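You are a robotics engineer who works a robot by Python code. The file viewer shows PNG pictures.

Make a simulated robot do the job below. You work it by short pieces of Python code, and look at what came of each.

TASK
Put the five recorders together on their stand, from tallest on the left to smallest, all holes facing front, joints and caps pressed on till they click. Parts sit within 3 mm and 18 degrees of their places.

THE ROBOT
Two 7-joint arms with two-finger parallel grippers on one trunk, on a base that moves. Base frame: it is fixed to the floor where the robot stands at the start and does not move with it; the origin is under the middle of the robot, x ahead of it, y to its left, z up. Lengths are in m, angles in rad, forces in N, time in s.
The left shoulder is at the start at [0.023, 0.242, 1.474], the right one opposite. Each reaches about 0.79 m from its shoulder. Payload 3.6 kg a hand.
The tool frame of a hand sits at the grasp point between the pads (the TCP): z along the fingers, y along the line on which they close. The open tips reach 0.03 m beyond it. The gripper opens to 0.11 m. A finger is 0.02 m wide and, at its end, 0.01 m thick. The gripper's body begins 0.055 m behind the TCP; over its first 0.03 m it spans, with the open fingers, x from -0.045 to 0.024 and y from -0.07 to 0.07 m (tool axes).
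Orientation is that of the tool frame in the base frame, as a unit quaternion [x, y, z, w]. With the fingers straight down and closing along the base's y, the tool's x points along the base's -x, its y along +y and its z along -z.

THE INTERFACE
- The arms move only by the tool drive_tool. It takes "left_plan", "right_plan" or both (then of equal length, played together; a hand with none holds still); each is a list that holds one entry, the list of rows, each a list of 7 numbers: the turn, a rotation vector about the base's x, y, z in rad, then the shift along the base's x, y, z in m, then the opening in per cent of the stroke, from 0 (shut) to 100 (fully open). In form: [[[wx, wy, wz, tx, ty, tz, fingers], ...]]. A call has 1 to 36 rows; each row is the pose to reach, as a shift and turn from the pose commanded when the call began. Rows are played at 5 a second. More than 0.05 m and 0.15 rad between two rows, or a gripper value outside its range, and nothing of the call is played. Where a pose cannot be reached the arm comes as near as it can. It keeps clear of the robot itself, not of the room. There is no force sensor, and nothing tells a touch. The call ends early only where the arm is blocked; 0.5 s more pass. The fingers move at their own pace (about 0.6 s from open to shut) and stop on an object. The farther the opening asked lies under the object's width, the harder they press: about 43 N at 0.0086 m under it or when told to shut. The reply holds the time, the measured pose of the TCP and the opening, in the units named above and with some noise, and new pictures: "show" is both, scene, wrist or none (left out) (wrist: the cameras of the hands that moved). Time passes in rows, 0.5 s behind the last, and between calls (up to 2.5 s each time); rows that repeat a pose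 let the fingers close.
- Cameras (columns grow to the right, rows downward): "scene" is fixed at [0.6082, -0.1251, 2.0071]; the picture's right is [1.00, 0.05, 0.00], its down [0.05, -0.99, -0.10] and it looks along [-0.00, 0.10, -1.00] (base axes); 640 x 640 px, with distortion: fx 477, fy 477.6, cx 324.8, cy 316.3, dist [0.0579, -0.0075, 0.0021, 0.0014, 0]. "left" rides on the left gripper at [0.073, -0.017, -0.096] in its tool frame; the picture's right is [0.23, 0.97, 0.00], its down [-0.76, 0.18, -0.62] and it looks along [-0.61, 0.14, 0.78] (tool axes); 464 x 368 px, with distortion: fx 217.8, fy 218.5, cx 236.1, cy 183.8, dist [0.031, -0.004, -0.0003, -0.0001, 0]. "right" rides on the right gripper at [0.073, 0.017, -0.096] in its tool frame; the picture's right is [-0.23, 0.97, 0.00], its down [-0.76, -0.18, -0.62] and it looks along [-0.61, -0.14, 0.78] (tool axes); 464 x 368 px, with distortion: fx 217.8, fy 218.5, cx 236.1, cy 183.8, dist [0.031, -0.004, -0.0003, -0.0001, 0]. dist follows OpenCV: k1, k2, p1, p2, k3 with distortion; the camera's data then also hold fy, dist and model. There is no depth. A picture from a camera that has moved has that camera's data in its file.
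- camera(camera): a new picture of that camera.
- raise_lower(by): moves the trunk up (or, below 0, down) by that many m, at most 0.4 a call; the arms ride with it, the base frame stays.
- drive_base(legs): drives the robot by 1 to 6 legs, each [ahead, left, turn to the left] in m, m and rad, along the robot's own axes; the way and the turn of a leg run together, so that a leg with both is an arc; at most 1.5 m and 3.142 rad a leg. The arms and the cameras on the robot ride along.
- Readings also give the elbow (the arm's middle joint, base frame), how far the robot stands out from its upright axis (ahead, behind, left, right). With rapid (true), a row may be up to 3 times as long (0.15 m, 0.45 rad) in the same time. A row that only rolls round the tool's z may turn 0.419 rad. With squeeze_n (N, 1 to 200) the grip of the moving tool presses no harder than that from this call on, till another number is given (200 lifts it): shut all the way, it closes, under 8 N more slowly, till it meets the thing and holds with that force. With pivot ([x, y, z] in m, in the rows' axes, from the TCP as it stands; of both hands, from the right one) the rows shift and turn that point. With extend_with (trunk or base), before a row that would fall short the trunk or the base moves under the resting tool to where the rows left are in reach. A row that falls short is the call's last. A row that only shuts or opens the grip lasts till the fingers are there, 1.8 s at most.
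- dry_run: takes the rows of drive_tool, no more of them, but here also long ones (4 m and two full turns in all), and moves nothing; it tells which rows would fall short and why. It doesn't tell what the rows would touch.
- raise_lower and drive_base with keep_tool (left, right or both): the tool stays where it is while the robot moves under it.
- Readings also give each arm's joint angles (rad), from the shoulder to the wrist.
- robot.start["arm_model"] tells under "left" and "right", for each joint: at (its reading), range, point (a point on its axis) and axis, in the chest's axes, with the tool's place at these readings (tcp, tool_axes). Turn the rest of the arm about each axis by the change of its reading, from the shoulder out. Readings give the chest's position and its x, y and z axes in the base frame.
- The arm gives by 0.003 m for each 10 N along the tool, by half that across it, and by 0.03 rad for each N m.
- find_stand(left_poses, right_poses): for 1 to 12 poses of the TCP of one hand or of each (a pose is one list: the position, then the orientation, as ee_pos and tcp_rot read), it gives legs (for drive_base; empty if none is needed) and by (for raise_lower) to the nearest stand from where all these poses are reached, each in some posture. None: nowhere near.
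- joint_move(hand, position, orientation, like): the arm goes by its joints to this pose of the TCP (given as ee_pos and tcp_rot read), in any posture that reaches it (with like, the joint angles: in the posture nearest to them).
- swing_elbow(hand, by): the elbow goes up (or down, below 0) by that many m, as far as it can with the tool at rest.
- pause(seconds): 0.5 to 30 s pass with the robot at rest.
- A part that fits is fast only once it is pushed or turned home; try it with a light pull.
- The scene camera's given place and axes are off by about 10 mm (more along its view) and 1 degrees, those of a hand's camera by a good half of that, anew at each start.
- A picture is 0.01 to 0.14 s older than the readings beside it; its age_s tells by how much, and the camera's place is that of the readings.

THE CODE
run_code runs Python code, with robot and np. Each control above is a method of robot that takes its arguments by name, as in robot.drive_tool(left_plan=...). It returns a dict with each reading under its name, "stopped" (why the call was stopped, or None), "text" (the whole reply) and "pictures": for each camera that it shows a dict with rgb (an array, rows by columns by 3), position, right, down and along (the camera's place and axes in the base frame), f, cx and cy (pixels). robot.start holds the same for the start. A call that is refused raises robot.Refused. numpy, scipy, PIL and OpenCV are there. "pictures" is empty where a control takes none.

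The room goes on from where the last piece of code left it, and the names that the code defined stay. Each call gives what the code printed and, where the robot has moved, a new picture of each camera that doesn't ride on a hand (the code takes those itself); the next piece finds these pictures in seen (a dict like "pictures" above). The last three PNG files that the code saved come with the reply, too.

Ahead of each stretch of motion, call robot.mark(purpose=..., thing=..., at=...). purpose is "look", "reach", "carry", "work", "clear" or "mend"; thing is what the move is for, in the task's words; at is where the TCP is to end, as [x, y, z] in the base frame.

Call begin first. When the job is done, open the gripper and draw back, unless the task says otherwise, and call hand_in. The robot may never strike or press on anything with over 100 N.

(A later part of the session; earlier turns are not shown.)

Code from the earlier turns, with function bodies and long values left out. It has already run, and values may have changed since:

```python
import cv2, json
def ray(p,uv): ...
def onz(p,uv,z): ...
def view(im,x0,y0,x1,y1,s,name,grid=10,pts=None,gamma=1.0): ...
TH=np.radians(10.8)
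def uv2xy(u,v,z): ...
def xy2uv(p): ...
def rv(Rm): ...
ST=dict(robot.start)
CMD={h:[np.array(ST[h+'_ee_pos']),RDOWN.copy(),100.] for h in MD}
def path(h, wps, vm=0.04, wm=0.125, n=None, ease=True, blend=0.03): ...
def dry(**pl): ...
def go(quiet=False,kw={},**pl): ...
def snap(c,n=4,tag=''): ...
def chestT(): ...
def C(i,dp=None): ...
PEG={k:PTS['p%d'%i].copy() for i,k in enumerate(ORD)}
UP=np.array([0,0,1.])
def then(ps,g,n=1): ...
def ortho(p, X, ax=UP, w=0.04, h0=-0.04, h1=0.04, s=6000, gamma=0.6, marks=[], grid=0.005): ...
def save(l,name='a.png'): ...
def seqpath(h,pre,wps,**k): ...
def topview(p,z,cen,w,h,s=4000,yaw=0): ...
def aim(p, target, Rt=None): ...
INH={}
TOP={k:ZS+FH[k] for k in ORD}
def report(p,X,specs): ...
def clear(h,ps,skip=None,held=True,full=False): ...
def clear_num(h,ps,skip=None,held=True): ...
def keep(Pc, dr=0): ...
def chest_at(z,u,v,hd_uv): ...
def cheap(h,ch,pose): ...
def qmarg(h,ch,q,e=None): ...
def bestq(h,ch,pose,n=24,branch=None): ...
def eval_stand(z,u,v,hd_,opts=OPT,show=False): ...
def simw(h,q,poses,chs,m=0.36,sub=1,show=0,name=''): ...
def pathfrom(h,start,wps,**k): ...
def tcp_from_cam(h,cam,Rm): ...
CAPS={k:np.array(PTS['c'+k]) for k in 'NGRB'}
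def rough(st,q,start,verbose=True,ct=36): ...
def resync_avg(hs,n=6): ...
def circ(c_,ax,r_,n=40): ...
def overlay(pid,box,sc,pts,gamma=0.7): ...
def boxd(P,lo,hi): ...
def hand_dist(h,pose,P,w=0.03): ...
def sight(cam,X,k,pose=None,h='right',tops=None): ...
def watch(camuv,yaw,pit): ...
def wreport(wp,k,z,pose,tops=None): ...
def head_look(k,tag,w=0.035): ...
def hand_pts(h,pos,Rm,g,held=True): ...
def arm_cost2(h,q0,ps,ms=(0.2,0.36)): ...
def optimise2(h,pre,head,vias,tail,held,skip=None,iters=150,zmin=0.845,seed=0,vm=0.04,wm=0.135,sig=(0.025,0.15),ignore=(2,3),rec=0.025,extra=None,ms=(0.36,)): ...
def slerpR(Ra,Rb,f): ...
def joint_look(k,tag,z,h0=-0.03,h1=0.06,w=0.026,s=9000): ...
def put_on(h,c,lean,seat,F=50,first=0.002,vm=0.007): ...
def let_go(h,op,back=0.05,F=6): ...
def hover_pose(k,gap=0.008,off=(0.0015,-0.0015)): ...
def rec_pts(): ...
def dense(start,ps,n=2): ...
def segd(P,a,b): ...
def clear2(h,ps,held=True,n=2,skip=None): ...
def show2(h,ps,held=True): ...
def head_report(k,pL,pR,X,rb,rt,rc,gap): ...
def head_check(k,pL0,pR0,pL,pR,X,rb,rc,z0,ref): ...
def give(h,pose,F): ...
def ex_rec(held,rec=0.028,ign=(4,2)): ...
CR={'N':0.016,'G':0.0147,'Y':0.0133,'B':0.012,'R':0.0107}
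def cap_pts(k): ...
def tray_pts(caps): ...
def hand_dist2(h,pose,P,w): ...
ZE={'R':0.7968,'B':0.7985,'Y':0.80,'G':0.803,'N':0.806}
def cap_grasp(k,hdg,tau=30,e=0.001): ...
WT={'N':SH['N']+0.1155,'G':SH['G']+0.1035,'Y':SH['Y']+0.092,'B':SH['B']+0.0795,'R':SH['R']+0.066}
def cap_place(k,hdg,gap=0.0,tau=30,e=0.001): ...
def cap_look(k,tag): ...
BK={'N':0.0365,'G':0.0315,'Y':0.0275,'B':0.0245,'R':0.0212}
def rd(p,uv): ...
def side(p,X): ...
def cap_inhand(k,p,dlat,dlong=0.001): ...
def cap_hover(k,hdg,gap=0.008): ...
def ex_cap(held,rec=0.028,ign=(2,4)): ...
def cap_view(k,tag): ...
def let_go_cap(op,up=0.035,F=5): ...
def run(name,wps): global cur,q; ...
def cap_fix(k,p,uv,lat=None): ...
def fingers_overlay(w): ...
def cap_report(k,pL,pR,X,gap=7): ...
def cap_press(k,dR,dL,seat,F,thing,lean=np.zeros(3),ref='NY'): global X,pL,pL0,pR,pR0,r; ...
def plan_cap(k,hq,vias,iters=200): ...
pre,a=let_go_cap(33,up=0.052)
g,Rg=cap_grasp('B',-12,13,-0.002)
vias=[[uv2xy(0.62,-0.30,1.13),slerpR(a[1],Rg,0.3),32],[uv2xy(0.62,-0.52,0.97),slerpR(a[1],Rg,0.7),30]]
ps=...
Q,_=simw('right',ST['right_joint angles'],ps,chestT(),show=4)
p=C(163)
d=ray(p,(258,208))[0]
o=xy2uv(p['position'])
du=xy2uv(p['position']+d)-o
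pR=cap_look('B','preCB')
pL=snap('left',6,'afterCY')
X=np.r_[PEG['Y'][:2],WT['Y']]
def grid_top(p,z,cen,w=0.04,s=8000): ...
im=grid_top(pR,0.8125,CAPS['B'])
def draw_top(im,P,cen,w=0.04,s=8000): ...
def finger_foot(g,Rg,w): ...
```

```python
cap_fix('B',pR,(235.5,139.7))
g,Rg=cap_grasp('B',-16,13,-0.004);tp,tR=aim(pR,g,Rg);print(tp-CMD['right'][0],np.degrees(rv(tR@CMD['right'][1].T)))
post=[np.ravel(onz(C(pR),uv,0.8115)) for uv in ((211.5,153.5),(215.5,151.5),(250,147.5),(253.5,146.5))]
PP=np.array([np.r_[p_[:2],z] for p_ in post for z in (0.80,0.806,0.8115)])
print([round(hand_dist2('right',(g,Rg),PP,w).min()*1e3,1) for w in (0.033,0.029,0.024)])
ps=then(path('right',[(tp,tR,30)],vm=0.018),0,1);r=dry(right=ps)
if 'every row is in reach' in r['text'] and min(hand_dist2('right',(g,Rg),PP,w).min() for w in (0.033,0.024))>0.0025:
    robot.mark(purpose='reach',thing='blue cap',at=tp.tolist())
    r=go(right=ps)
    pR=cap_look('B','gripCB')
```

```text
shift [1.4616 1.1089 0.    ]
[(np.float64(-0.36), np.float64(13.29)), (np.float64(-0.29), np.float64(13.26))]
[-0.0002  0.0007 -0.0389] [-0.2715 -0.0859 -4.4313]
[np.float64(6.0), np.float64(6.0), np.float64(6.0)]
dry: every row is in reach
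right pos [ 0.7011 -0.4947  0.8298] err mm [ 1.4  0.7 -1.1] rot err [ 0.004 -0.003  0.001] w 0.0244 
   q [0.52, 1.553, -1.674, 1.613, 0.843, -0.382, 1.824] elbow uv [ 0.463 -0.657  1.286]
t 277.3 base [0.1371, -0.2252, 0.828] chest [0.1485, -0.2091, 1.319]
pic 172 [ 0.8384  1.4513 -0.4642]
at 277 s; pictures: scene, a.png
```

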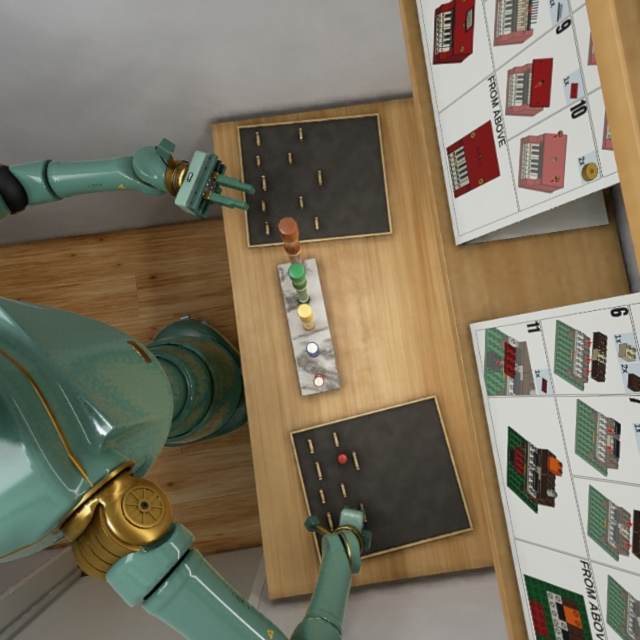

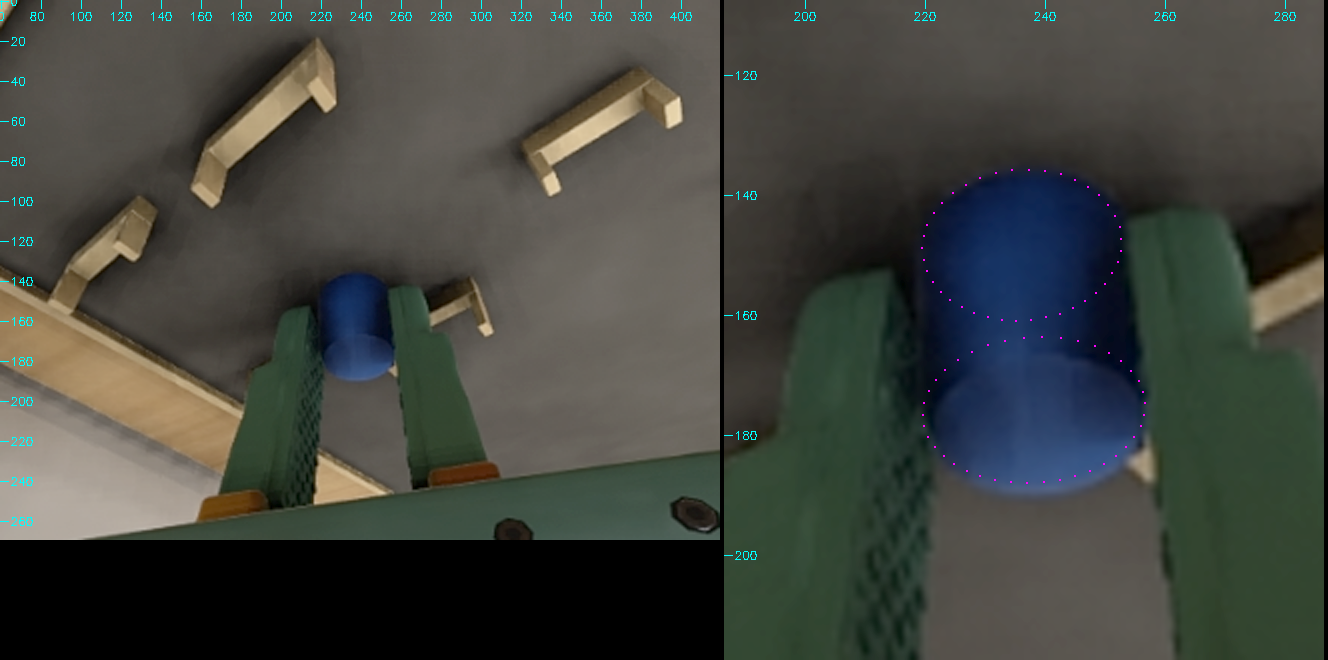

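```python
cap_inhand('B',pR,-0.4,0.0003)
def plan_cap(k,hq,vias,iters=200,lift=0.055):
    g,Rg,_=CMD['right'];p1,R1=cap_hover(k,hq);print(xy2uv(p1),np.degrees(rv(R1@Rg.T)))
    vs=[[uv2xy(*v_[:3]),slerpR(Rg,R1,v_[3]),0] for v_ in vias]
    ps=optimise2('right',[],[(g+UP*lift,Rg,0)],vs,[(p1+UP*0.028,R1,0),(p1,R1,0)],True,iters=iters,ignore=(2,3),rec=0.015,extra=lambda ps:ex_cap(True,0.028,(2,4))(ps)+100*max(0,0.018-clear2('right',ps[-5:-1],True,2)[0][1:].min()),ms=(0.15,0.36),sig=(0.025,0.08))
    for x in ps:x[2]=0
    show2('right',ps);Q,_=simw('right',ST['right_joint angles'],ps,chestT(),show=4);r=dry(right=ps)
    print('hands',min(hand_dist('right',x,hand_pts('left',*CMD['left'],held=False)[0]).min() for x in ps),np.round([xy2uv(x[0])-xy2uv(g) for x in ps[:3]],4))
    return ps,p1,R1
ps,p1,R1=plan_cap('B',15,[(0.61,-0.50,0.99,0.6),(0.60,-0.33,1.12,1.0)])
```

```text
{'A': array([ 0.0001, -0.0002,  0.0438]), 'ax': array([-0.2256, -0.0016, -0.9742]), 'holes': array([ 0.974 ,  0.021 , -0.2256]), 'L': np.float64(0.026236362721422157)}
[ 0.5432 -0.2001  1.1377] [ 0.1641  0.0937 32.6349]
cost 1.00 -> 0.59
   m0.15 j 0.112 fold 0.034 reach 0.210 keep 0.217 wall 0.025 tab 0.356 sing 0.027 err 0.000 dq 0.22 q [ 1.21  0.92 -1.07  2.26  2.12 -2.36  2.43]
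   m0.36 j 0.112 fold 0.034 reach 0.210 keep 0.217 wall 0.025 tab 0.356 sing 0.027 err 0.000 dq 0.22 q [ 1.21  0.92 -1.07  2.26  2.12 -2.36  2.43]
  vias [[0.635, -0.537, 0.927], [0.572, -0.27, 1.143]]
R271 R268 R251 R232 R213 R187 R157 R127 R101 R82 R71 R44 R33 R37 B30 B26 B21 B8
forearm min 0.146
    0 [ 0.53  1.61 -1.66  1.67  0.89 -0.41  1.79] elb [ 0.46 -0.66  1.3 ]
    4 [ 0.58  1.71 -1.4   1.84  1.38 -0.67  1.12] elb [ 0.45 -0.67  1.33]
    8 [ 0.71  1.69 -1.15  2.19  1.49 -1.22  1.47] elb [ 0.46 -0.66  1.33]
   12 [ 0.96  1.33 -0.93  2.31  1.94 -2.03  2.01] elb [ 0.52 -0.6   1.27]
   16 [ 1.26  0.93 -1.08  2.26  2.17 -2.37  2.45] elb [ 0.57 -0.48  1.26]
   17 [ 1.21  0.92 -1.07  2.26  2.12 -2.36  2.43] elb [ 0.56 -0.48  1.25]
dry: every row is in reach
hands 0.2245669972200777 [[0.     0.     0.0172]
 [0.0015 0.0029 0.0505]
 [0.0119 0.0239 0.0672]]
at 277 s; pictures: scene
```

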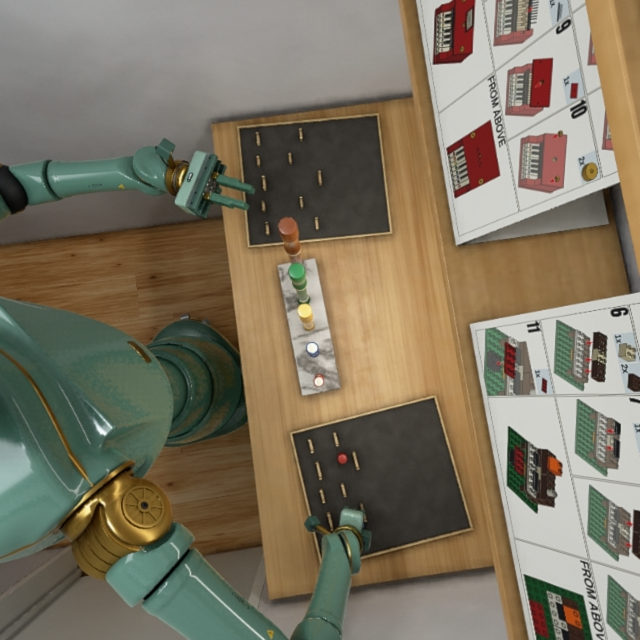

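```python
home=[p1-UP*(BK['B']+0.008),R1,0];P,R_,K=rec_pts();m_=K!='B'
dd=hand_dist('right',home,P[m_],w=0.034)-R_[m_];print('home clearance',dd.min(),K[m_][dd.argmin()])
if dd.min()>0.012:
    robot.mark(purpose='carry',thing='blue cap',at=p1.tolist())
    r=go(right=ps)
    pL,pR,X=cap_view('B','overCB');cap_report('B',pL,pR,X,gap=7)
```

```text
home clearance 0.01828172101722815 Y
right pos [ 0.5705 -0.0948  1.1382] err mm [-0.5  0.   0.5] rot err [ 0.003 -0.     0.   ] w 0.0244 
   q [1.253, 0.939, -1.127, 2.262, 2.087, -2.29, 2.4] elbow uv [ 0.565 -0.485  1.258]
t 281.9 base [0.1371, -0.2252, 0.828] chest [0.1487, -0.2088, 1.32]
pics L 173 R 174 err [-0.6954 -0.4079  0.9179]
pic 173 bulge:[1.02, 11.59] body:[0.71, 9.32] cap:[0.93, 12.01]
pic 174 bulge:[2.12, 12.75] beak:[0.73, 11.19] cap:[1.32, 12.47]
at 282 s; pictures: scene, a.png
```

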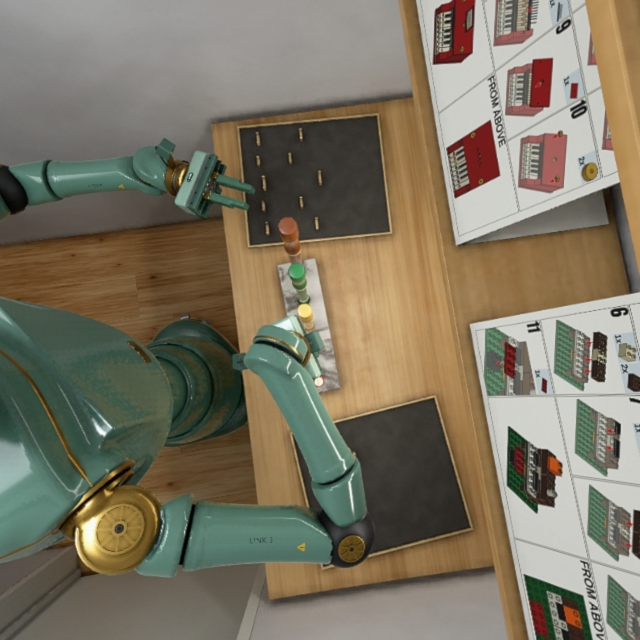

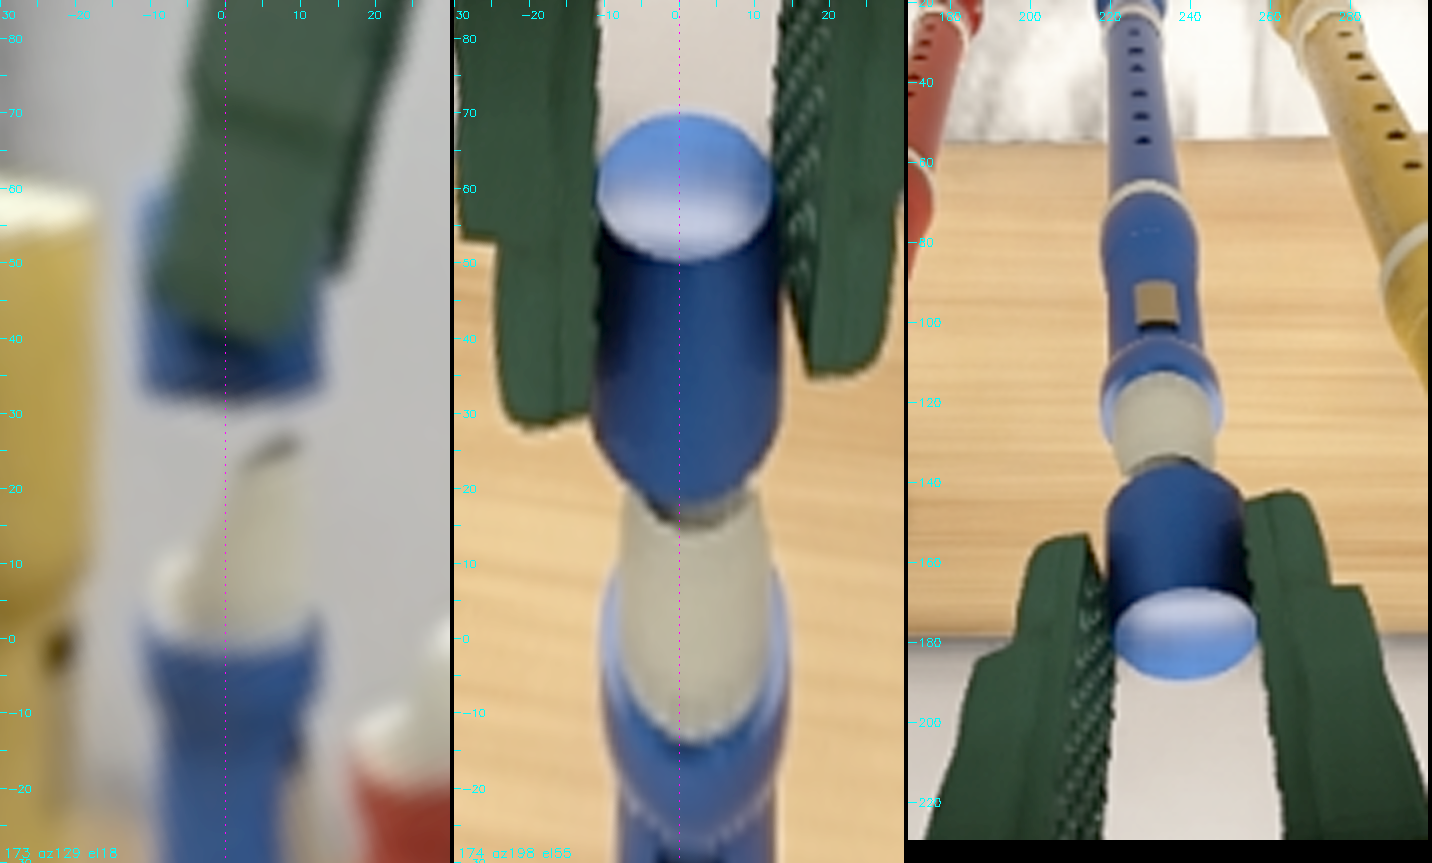

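```python
cap_press('B',0.95,0.25,0.0324,37,'blue cap',ref='NG')
```

```text
[ 0.3899 -0.8718  0.    ]
9 [  0.2182   0.1093 -10.8174] [-0.0046  0.0098  0.    ]
right pos [ 0.5712 -0.0941  1.1052] err mm [-0.4  1.5 10.7] rot err [ 0.015 -0.014 -0.001] w 0.0244 
   q [1.136, 0.941, -1.119, 2.255, 1.927, -2.22, 2.33] elbow uv [ 0.559 -0.495  1.239]
t 283.9 base [0.1371, -0.2252, 0.828] chest [0.1477, -0.2094, 1.3211]
pics L 175 R 176 err [ 0.1913  1.2219 11.3381]
camera shift [(0.12, -2.2), (-0.1, -2.05)] own (-0.68, -2.14)
at 284 s; pictures: scene, a.png
```

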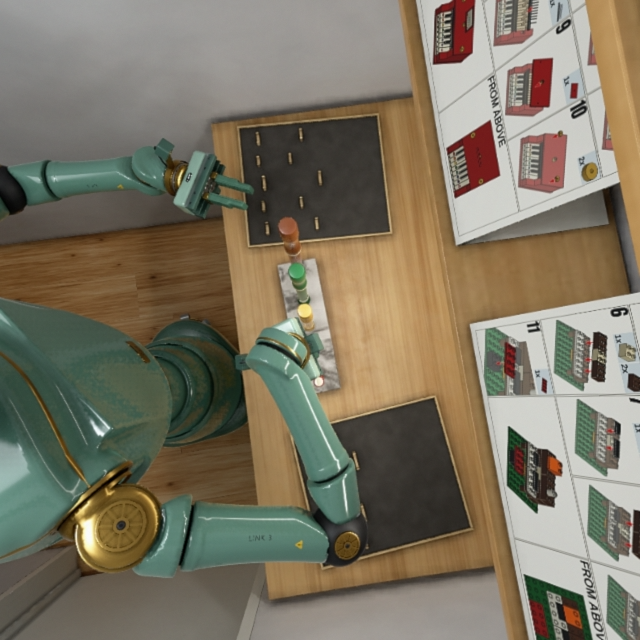

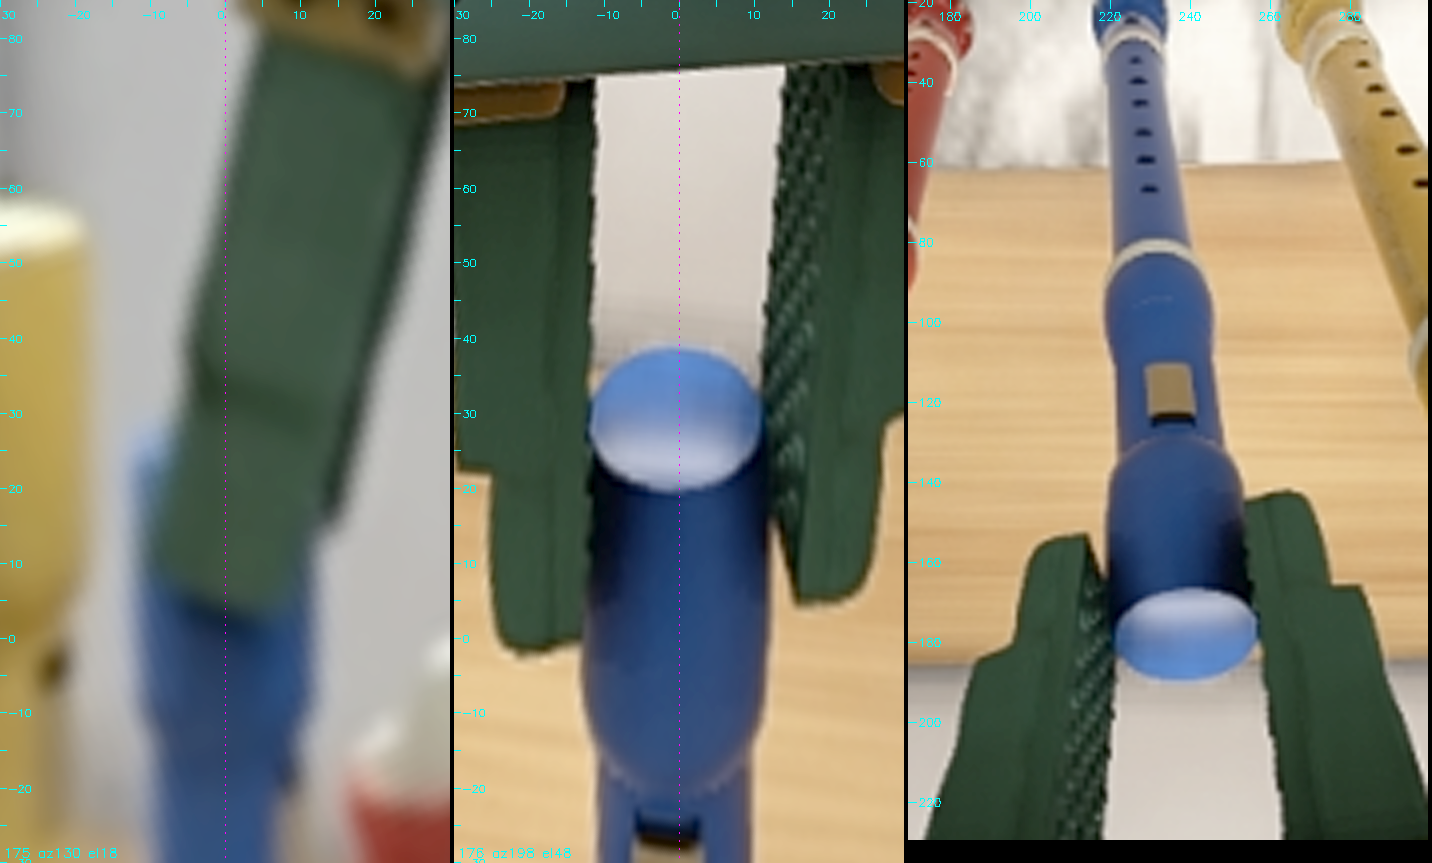

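```python
pre,a=let_go_cap(31,up=0.048);INH_last=INH['right'];INH['right']=None
TOP['B']=WT['B']+0.0285
g,Rg=cap_grasp('R',10,11,0.0)
vias=[[uv2xy(0.59,-0.33,1.10),slerpR(a[1],Rg,0.5),30],[uv2xy(0.60,-0.44,0.96),Rg,29]]
ps=optimise2('right',pre,[a],vias,[(g+UP*0.04,Rg,29)],False,iters=200,ignore=(2,3),rec=0.02,extra=ex_cap(False,0.028,(6,1)),wm=0.14,ms=(0.15,0.36),zmin=0.85,sig=(0.025,0.08))
show2('right',ps,False);Q,_=simw('right',ST['right_joint angles'],ps,chestT(),show=4);print('low',np.round(clear_num('right',ps,held=False)[-6:,0],3));r=dry(right=ps+[[g,Rg,29]])
simw('right',Q[-1],[[g,Rg,29]],chestT(),name='grasp',sub=3);
```

```text
cost 0.81 -> 0.39
   m0.15 j 0.141 fold 0.035 reach 0.261 keep 0.196 wall 0.040 tab 0.346 sing 0.126 err 0.000 dq 0.20 q [ 0.41  1.49 -1.3   1.92  0.97 -0.8   1.54]
   m0.36 j 0.141 fold 0.035 reach 0.261 keep 0.196 wall 0.040 tab 0.346 sing 0.126 err 0.000 dq 0.20 q [ 0.41  1.49 -1.3   1.92  0.97 -0.8   1.54]
  vias [[0.591, -0.322, 1.124], [0.578, -0.441, 0.928]]
B-12 B-7 B3 B3 B7 B15 B18 B44 R42 R41 R53 R62 R67 R84 R102 R117 R127
forearm min 0.118
    0 [ 1.14  0.94 -1.12  2.25  1.94 -2.22  2.33] elb [ 0.56 -0.49  1.24]
    4 [ 1.28  0.97 -1.13  2.27  2.13 -2.29  2.4 ] elb [ 0.56 -0.49  1.27]
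    8 [ 0.89  1.44 -0.9   2.3   1.87 -1.84  1.81] elb [ 0.5  -0.63  1.29]
   12 [ 0.55  1.61 -1.14  2.22  1.26 -1.14  1.6 ] elb [ 0.47 -0.65  1.31]
   16 [ 0.41  1.49 -1.3   1.92  0.97 -0.8   1.54] elb [ 0.47 -0.65  1.27]
low [0.977 0.944 0.911 0.877 0.847 0.835]
dry: every row is in reach
grasp j 0.345 fold 0.206 reach 0.235 keep 0.310 wall 0.060 tab 0.352 sing 0.113 err 0.000 q [ 0.39  1.38 -1.32  1.8   0.9  -0.75  1.54] elb [ 0.48 -0.63  1.24]
at 284 s; pictures: scene
```

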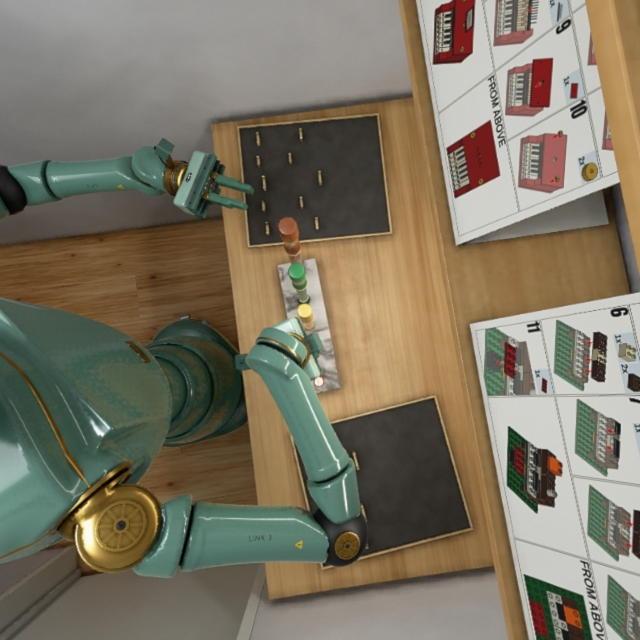

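```python
robot.mark(purpose='clear',thing='blue cap',at=a[0].tolist())
r=go(right=ps[:2])
robot.mark(purpose='reach',thing='red cap',at=g.tolist())
r=go(right=ps[3:])
pR=cap_look('R','preCR');pL=snap('left',8,'afterCB');X=np.r_[PEG['B'][:2],WT['B']]
report(pL,X,[('body',-45,-28,10),('bulge',-9,-3,11.9),('cap',12,22,11.9)])
save([view(pL['rgb'],220,40,400,260,3,None,grid=40,gamma=0.7),ortho(C(pL),X,w=0.025,h0=-0.03,h1=0.05,s=8000,gamma=0.7)],'b.png')
```

```text
right pos [ 0.5716 -0.0945  1.105 ] err mm [0.1 1.2 1.1] rot err [0.    0.002 0.   ] w 0.0342 
   q [1.145, 0.939, -1.127, 2.25, 1.944, -2.224, 2.334] elbow uv [ 0.561 -0.491  1.236]
t 284.7 base [0.1371, -0.2252, 0.828] chest [0.1487, -0.2086, 1.3212]
right pos [ 0.6583 -0.3484  0.8653] err mm [-1.   0.2 -1.1] rot err [0.002 0.003 0.007] w 0.0332 
   q [0.443, 1.494, -1.328, 1.93, 0.972, -0.799, 1.536] elbow uv [ 0.474 -0.648  1.275]
t 288.0 base [0.1371, -0.2252, 0.828] chest [0.1482, -0.2092, 1.319]
pic 177 [ 0.1716  0.5319 -0.5627]
pic 178 body:[0.86, 9.33] bulge:[1.0, 11.46] cap:[0.93, 12.1]
at 288 s; pictures: scene, a.png, b.png
```

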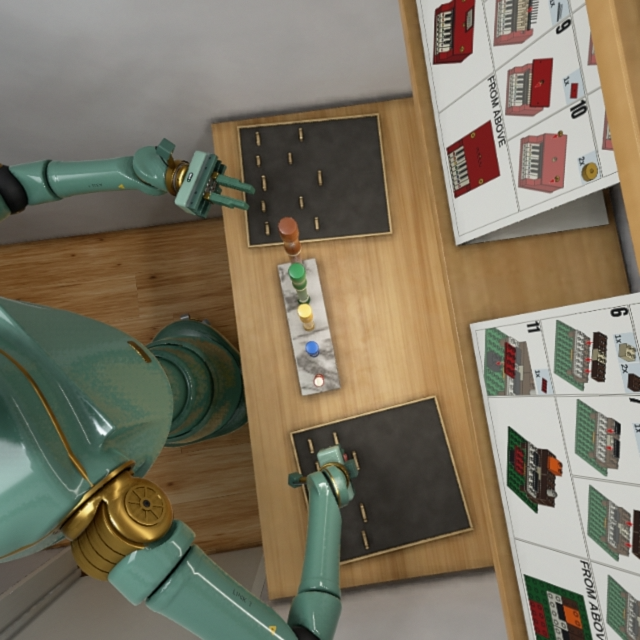

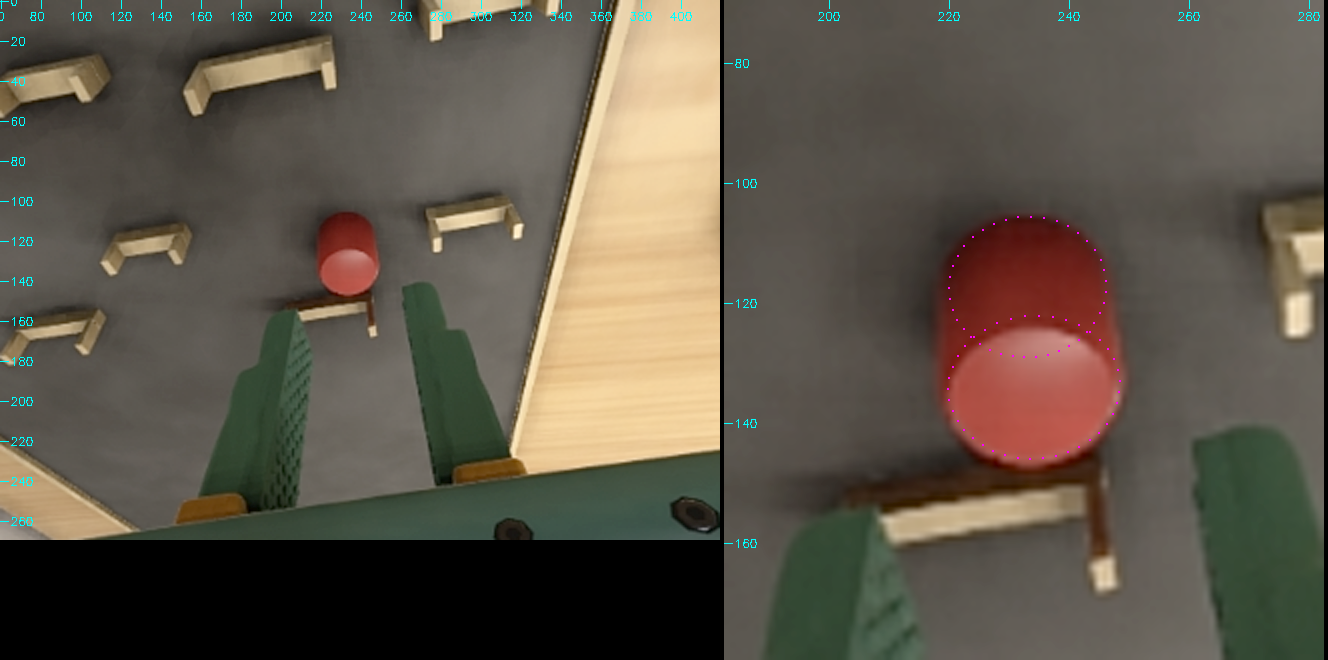

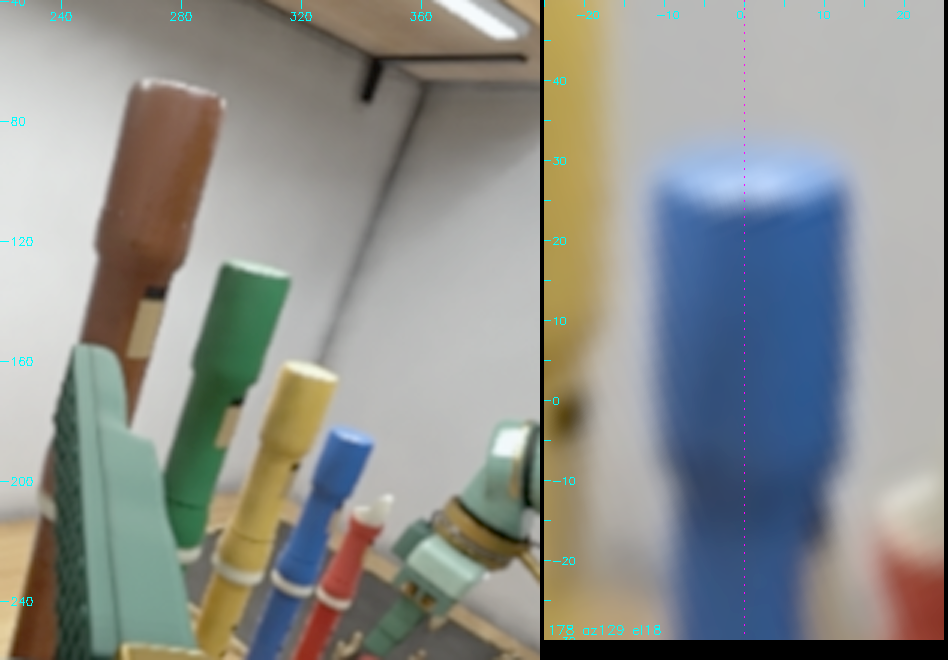

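```python
CR['R']=0.0111
cap_fix('R',pR,(233.9,135.4))
g,Rg=cap_grasp('R',10,11,-0.0005);tp,tR=aim(pR,g,Rg);print(tp-CMD['right'][0],np.degrees(rv(tR@CMD['right'][1].T)))
P,T=tray_pts('');d=np.minimum(hand_dist2('right',(g,Rg),P,0.033),hand_dist2('right',(g,Rg),P,0.022));print(d.min(),T[d.argmin()])
ps=then(path('right',[(tp,tR,29)],vm=0.018),0,1);r=dry(right=ps)
if 'every row is in reach' in r['text'] and d.min()>0.003:
    robot.mark(purpose='reach',thing='red cap',at=tp.tolist())
    r=go(right=ps)
    pR=cap_look('R','gripCR')
```

```text
shift [0.8481 0.0093 0.    ]
[(np.float64(0.12), np.float64(11.77)), (np.float64(-0.84), np.float64(10.85))]
[-0.0007 -0.0009 -0.0397] [-0.0894 -0.1033 -0.4531]
0.006281516677944569 bar2
dry: every row is in reach
right pos [ 0.6584 -0.3498  0.8275] err mm [-0.3 -0.3  0.7] rot err [ 0.002 -0.002  0.005] w 0.0232 
   q [0.401, 1.396, -1.342, 1.815, 0.88, -0.75, 1.571] elbow uv [ 0.478 -0.634  1.245]
t 289.7 base [0.1371, -0.2252, 0.828] chest [0.1483, -0.2092, 1.319]
pic 179 [-0.1656 -0.1078  0.8605]
at 290 s; pictures: scene, a.png
```

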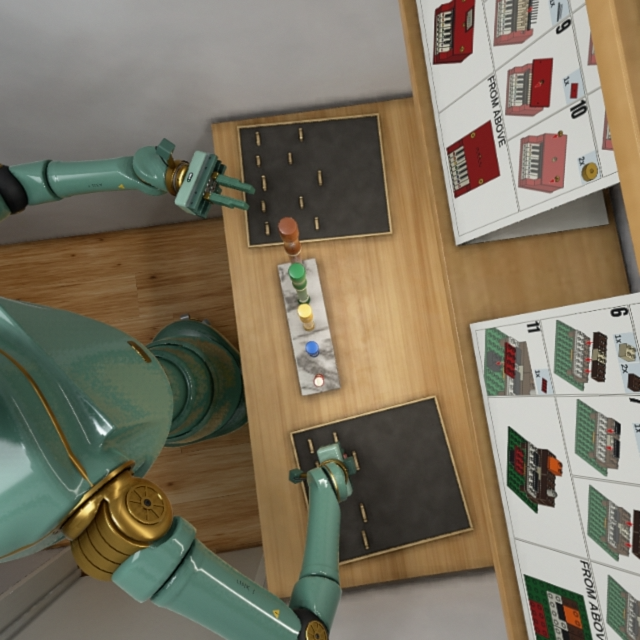

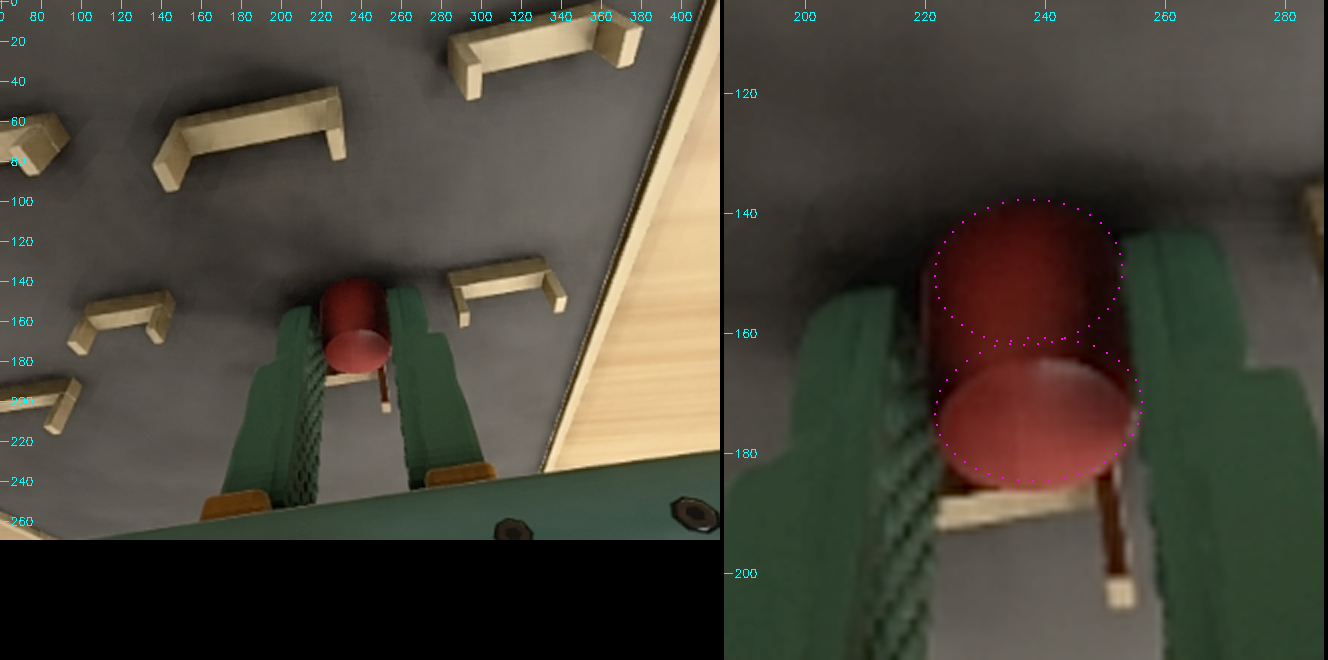

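```python
cap_inhand('R',pR,0.4,0.0005)
ps,p1,R1=plan_cap('R',14,[(0.60,-0.43,0.98,0.6),(0.585,-0.34,1.09,1.0)],lift=0.05)
home=[p1-UP*(BK['R']+0.008),R1,0];P,R_,K=rec_pts();m_=K!='R'
dd=hand_dist('right',home,P[m_],w=0.032)-R_[m_];print('home clearance',dd.min(),K[m_][dd.argmin()])
Q,_=simw('right',ST['right_joint angles'],ps+pathfrom('right',ps[-1],[[home[0]-UP*0.011,R1,0]],vm=0.01),chestT(),name='with press')
```

```text
{'A': array([ 0.0005, -0.0001,  0.0407]), 'ax': array([-0.194 ,  0.0009, -0.981 ]), 'holes': array([ 0.9809,  0.017 , -0.1939]), 'L': np.float64(0.022351672485438234)}
[ 0.5488 -0.2673  1.0907] [ 0.2031 -0.0424  5.4272]
cost 0.60 -> 0.55
   m0.15 j 0.195 fold 0.018 reach 0.249 keep 0.205 wall 0.040 tab 0.351 sing 0.120 err 0.000 dq 0.21 q [ 0.95  1.17 -0.97  2.35  1.89 -2.09  2.16]
   m0.36 j 0.195 fold 0.018 reach 0.249 keep 0.205 wall 0.040 tab 0.351 sing 0.120 err 0.000 dq 0.21 q [ 0.95  1.17 -0.97  2.35  1.89 -2.09  2.16]
  vias [[0.635, -0.432, 0.952], [0.616, -0.388, 1.085]]
R131 R129 R121 R113 R105 R94 R91 R94 R82 R51 R30 R29 R20 R8
forearm min 0.135
    0 [ 0.42  1.43 -1.33  1.86  0.92 -0.78  1.57] elb [ 0.48 -0.64  1.25]
    4 [ 0.65  1.55 -1.15  1.97  1.5  -1.16  1.25] elb [ 0.48 -0.65  1.3 ]
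    8 [ 0.84  1.58 -0.94  2.23  1.83 -1.62  1.52] elb [ 0.47 -0.65  1.32]
   12 [ 0.99  1.17 -0.97  2.36  1.95 -2.13  2.18] elb [ 0.53 -0.56  1.25]
   13 [ 0.95  1.17 -0.97  2.35  1.89 -2.09  2.16] elb [ 0.53 -0.56  1.24]
dry: every row is in reach
hands 0.2857888732393834 [[0.     0.     0.0164]
 [0.0031 0.0021 0.0497]
 [0.0204 0.0135 0.0786]]
home clearance 0.019851333498405288 B
with press j 0.195 fold 0.018 reach 0.249 keep 0.195 wall 0.040 tab 0.333 sing 0.120 err 0.000 q [ 0.82  1.15 -0.98  2.32  1.71 -1.99  2.09] elb [ 0.52 -0.57  1.22]
at 290 s; pictures: scene
```

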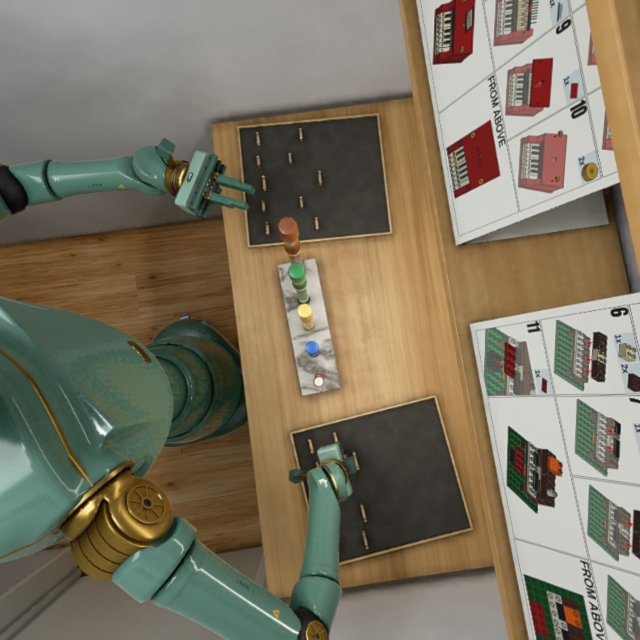

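```python
robot.mark(purpose='carry',thing='red cap',at=p1.tolist())
r=go(right=ps)
pL,pR,X=cap_view('R','overCR');cap_report('R',pL,pR,X,gap=7)
```

```text
right pos [ 0.5872 -0.1605  1.0901] err mm [-2.  -0.8 -0.6] rot err [0.001 0.002 0.006] w 0.0232 
   q [0.955, 1.175, -0.99, 2.36, 1.874, -2.079, 2.157] elbow uv [ 0.531 -0.565  1.246]
t 293.0 base [0.1371, -0.2252, 0.828] chest [0.1493, -0.2097, 1.3197]
pics L 180 R 181 err [-1.9083 -0.5384 -0.6636]
pic 180 bulge:[0.28, 9.9] body:[-0.07, 7.95] cap:[2.17, 10.89]
pic 181 bulge:[-0.88, 11.14] beak:[-0.64, 10.73] cap:[-0.44, 12.04]
at 293 s; pictures: scene, a.png
```

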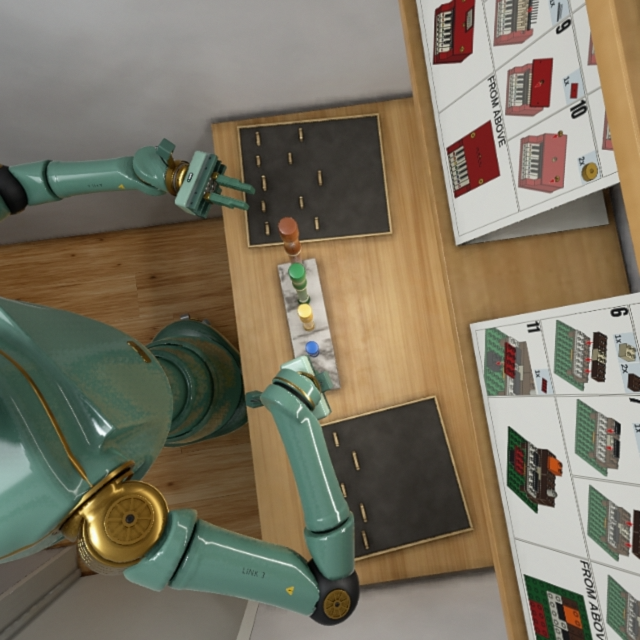

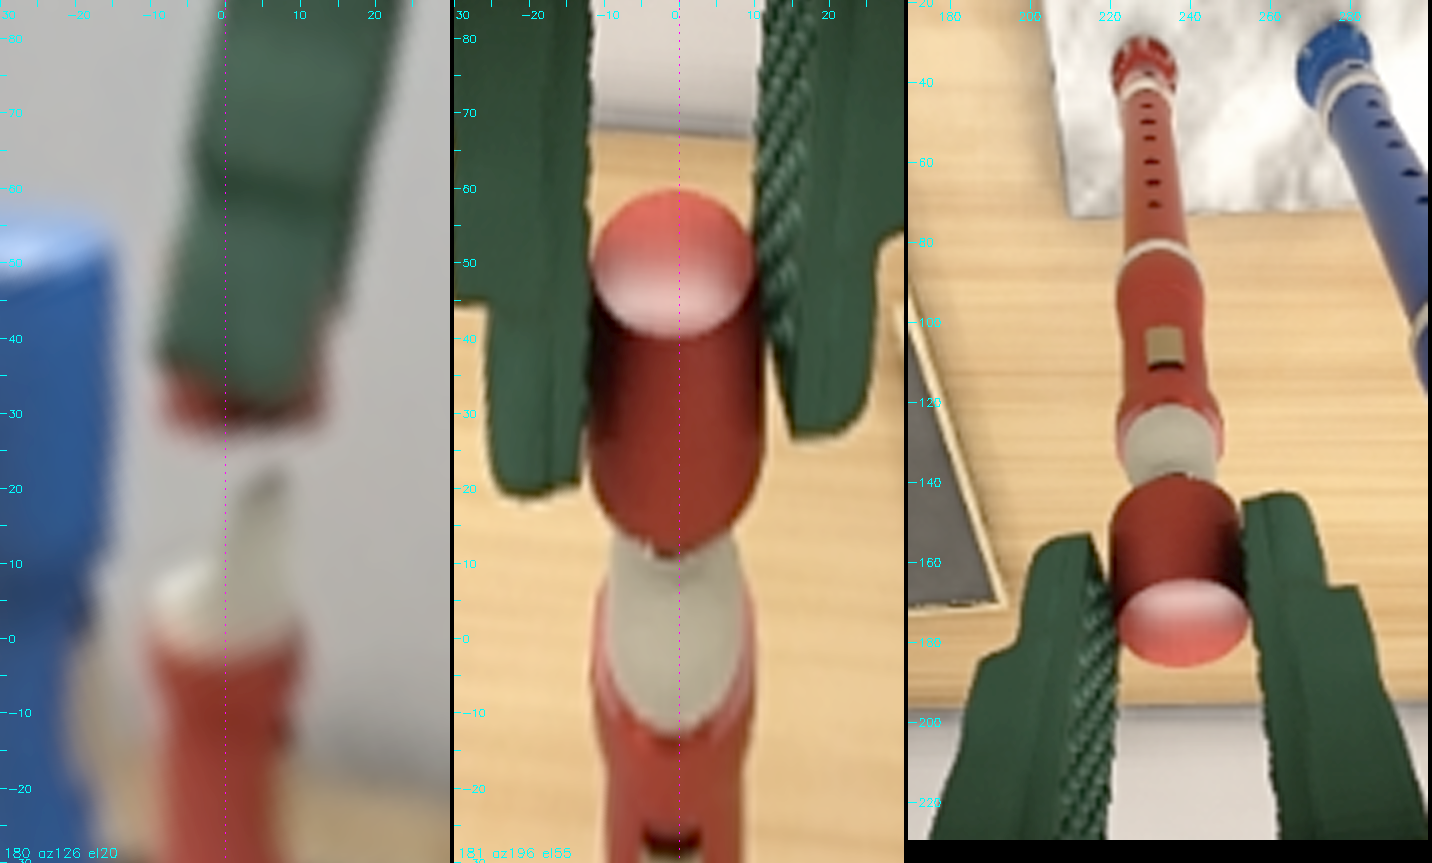

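```python
cap_press('R',-0.3,-1.8,0.0285,37,'red cap',ref='NG')
```

```text
[1.6546 0.7822 0.    ]
8 [  0.1898   0.0927 -10.8912] [-0.0035  0.0075  0.    ]
right pos [ 0.5907 -0.1574  1.0589] err mm [-0.3  1.4  7.6] rot err [ 0.01  -0.01   0.003] w 0.0232 
   q [0.86, 1.159, -1.0, 2.321, 1.721, -1.988, 2.087] elbow uv [ 0.529 -0.567  1.228]
t 294.9 base [0.1371, -0.2252, 0.828] chest [0.1464, -0.2095, 1.321]
pics L 182 R 183 err [-0.3893  0.842   7.86  ]
camera shift [(-1.27, -1.07), (-1.34, -1.8)] own (-2.32, -3.02)
at 295 s; pictures: scene, a.png
```

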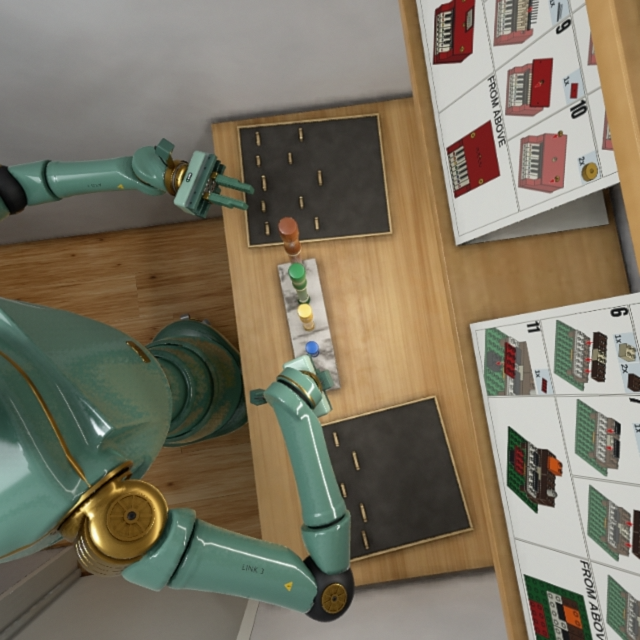

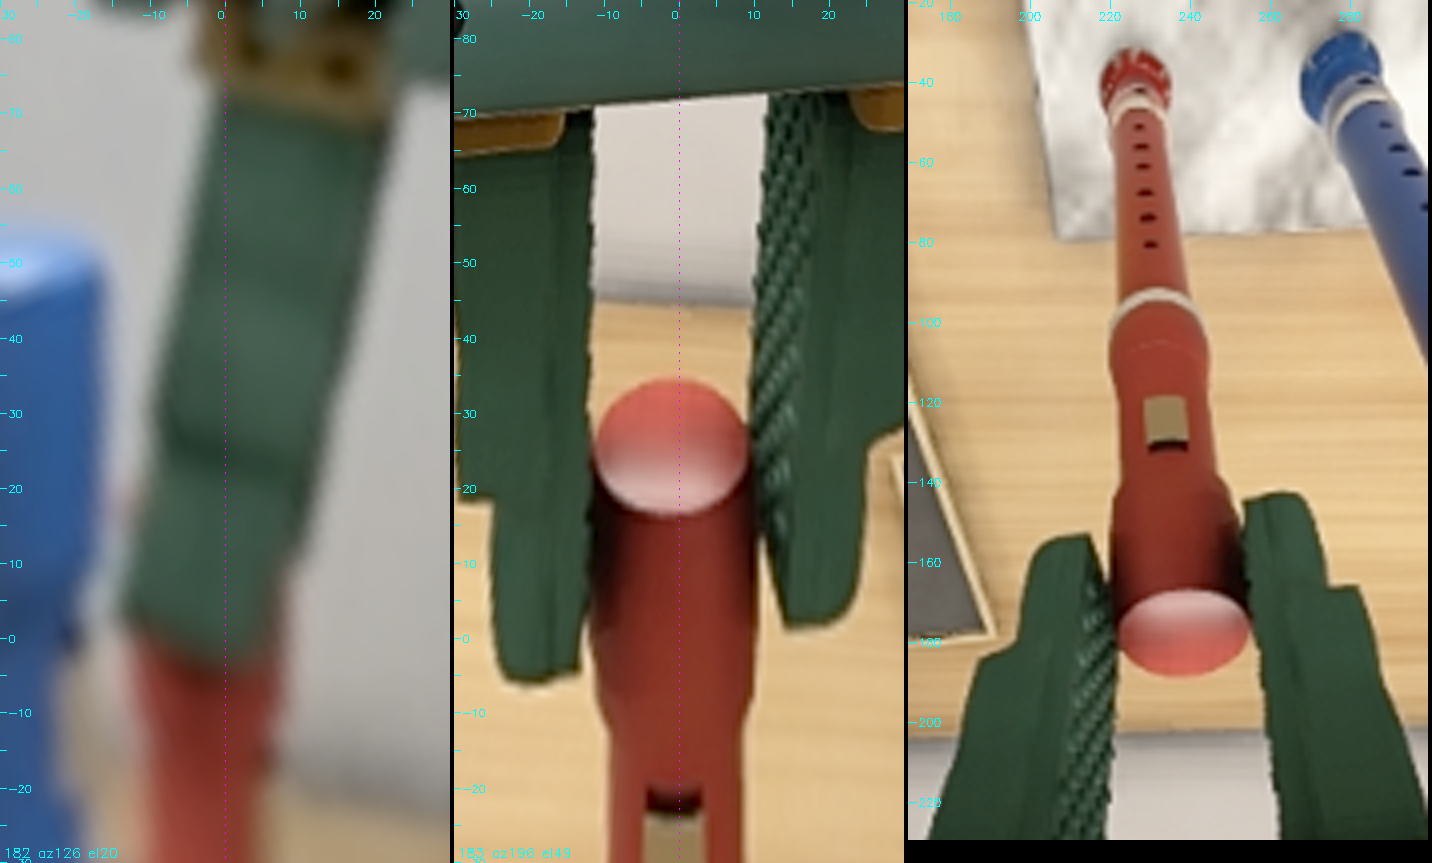

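```python
print(HOME, CMD)
print(xy2uv(CMD['right'][0]), xy2uv(CMD['left'][0]))
```

```text
[array([ 0.5908, -0.1589,  1.0622]), array([[-0.8835, -0.4348,  0.1743],
       [-0.4264,  0.9005,  0.0851],
       [-0.194 ,  0.0009, -0.981 ]]), 0.0] {'left': [array([0.4221, 0.1845, 1.1465]), array([[-0.2633, -0.2957,  0.9183],
       [ 0.0815, -0.9553, -0.2843],
       [ 0.9613,  0.    ,  0.2756]]), 20.0], 'right': [array([ 0.591 , -0.1588,  1.0513]), array([[-0.8849, -0.4348,  0.1669],
       [-0.4271,  0.9005,  0.0817],
       [-0.1859,  0.001 , -0.9826]]), 0.0]}
[ 0.5508 -0.2667  1.0513] [0.4492 0.1022 1.1465]
at 295 s; pictures: none, as the robot has not moved
```

```python
pre,a=let_go_cap(32,up=0.05)
held=INH['right'];INH['right']=None;TOP['R']=WT['R']+0.025
print(xy2uv(a[0]))
for e in ([0.57,-0.38,1.12],[0.59,-0.40,1.11],[0.60,-0.40,1.13]):
    E=[uv2xy(np.array(e)),a[1],70]
    ps=seqpath('right',pre,[a,[0.5*(a[0]+E[0]),a[1],36],E],blend=0.015)
    print(e,len(ps));show2('right',ps,False);simw('right',ST['right_joint angles'],ps,chestT(),name='r')
L0=CMD['left'];uL=xy2uv(L0[0])
for d in ([-0.04,0.03,0],[-0.03,0.05,-0.02]):
    pl=path('left',[[uv2xy(uL+np.array(d)),L0[1],70]])
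    clear('left',pl,held=False);simw('left',ST['left_joint angles'],pl,chestT(),name='l')
```

```text
[ 0.5473 -0.2677  1.1128]
Traceback (most recent call last):
  File "code207", line 5, in <module>
    E=[uv2xy(np.array(e)),a[1],70]
       ~~~~~^^^^^^^^^^^^^
TypeError: uv2xy() missing 2 required positional arguments: 'v' and 'z'
at 295 s; pictures: none, as the robot has not moved
```

```python
for e in ([0.57,-0.38,1.12],[0.59,-0.40,1.11],[0.60,-0.40,1.13]):
    E=[uv2xy(*e),a[1],70]
    ps=seqpath('right',pre,[a,[0.5*(a[0]+E[0]),a[1],36],E],blend=0.015)
    print(e,len(ps));show2('right',ps,False);simw('right',ST['right_joint angles'],ps,chestT(),name='r')
L0=CMD['left'];uL=xy2uv(L0[0])
for d in ([-0.04,0.03,0],[-0.03,0.05,-0.02]):
    pl=path('left',[[uv2xy(*(uL+np.array(d))),L0[1],70]])
    clear('left',pl,held=False);simw('left',ST['left_joint angles'],pl,chestT(),name='l')
```

```text
[0.57, -0.38, 1.12] 9
R-11 R-5 R6 R6 R11 R27 R33 R47 R60
forearm min 0.115
r j 0.202 fold 0.001 reach 0.339 keep 0.200 wall 0.031 tab 0.341 sing 0.184 err 0.000 q [ 0.83  1.7  -0.89  2.41  1.86 -1.61  1.63] elb [ 0.45 -0.66  1.35]
[0.59, -0.4, 1.11] 10
R-11 R-5 R6 R6 R10 R25 R28 R40 R59 R73
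forearm min 0.115
r j 0.202 fold 0.011 reach 0.339 keep 0.200 wall 0.025 tab 0.341 sing 0.184 err 0.000 q [ 0.8   1.76 -0.92  2.33  1.82 -1.49  1.49] elb [ 0.44 -0.67  1.36]
[0.6, -0.4, 1.13] 10
R-11 R-5 R6 R6 R11 R27 R34 R49 R69 R84
forearm min 0.115
r j 0.202 fold 0.014 reach 0.336 keep 0.200 wall 0.025 tab 0.341 sing 0.184 err 0.000 q [ 0.85  1.75 -0.88  2.3   1.91 -1.57  1.47] elb [ 0.44 -0.67  1.36]
rows 3 low z [1.036, 1.036, 1.036] 
  recorders mm [91, 116, 126] 
  wall 0.168@2 other hand 0.293@0 umax 0.48
l j 0.243 fold 0.223 reach 0.218 keep 0.227 wall 0.135 tab 0.282 sing 0.065 err 0.000 q [ 0.47  0.71 -0.7   1.75 -0.46  0.62 -2.12] elb [-0.04  0.2   1.1 ]
rows 4 low z [1.033, 1.026, 1.019, 1.016] 
  recorders mm [88, 106, 122, 129] 
  wall 0.148@3 other hand 0.294@0 umax 0.48
l j 0.224 fold 0.244 reach 0.197 keep 0.225 wall 0.137 tab 0.277 sing 0.068 err 0.000 q [ 0.5   0.67 -0.71  1.61 -0.48  0.74 -2.18] elb [-0.03  0.19  1.1 ]
at 295 s; pictures: none, as the robot has not moved
```

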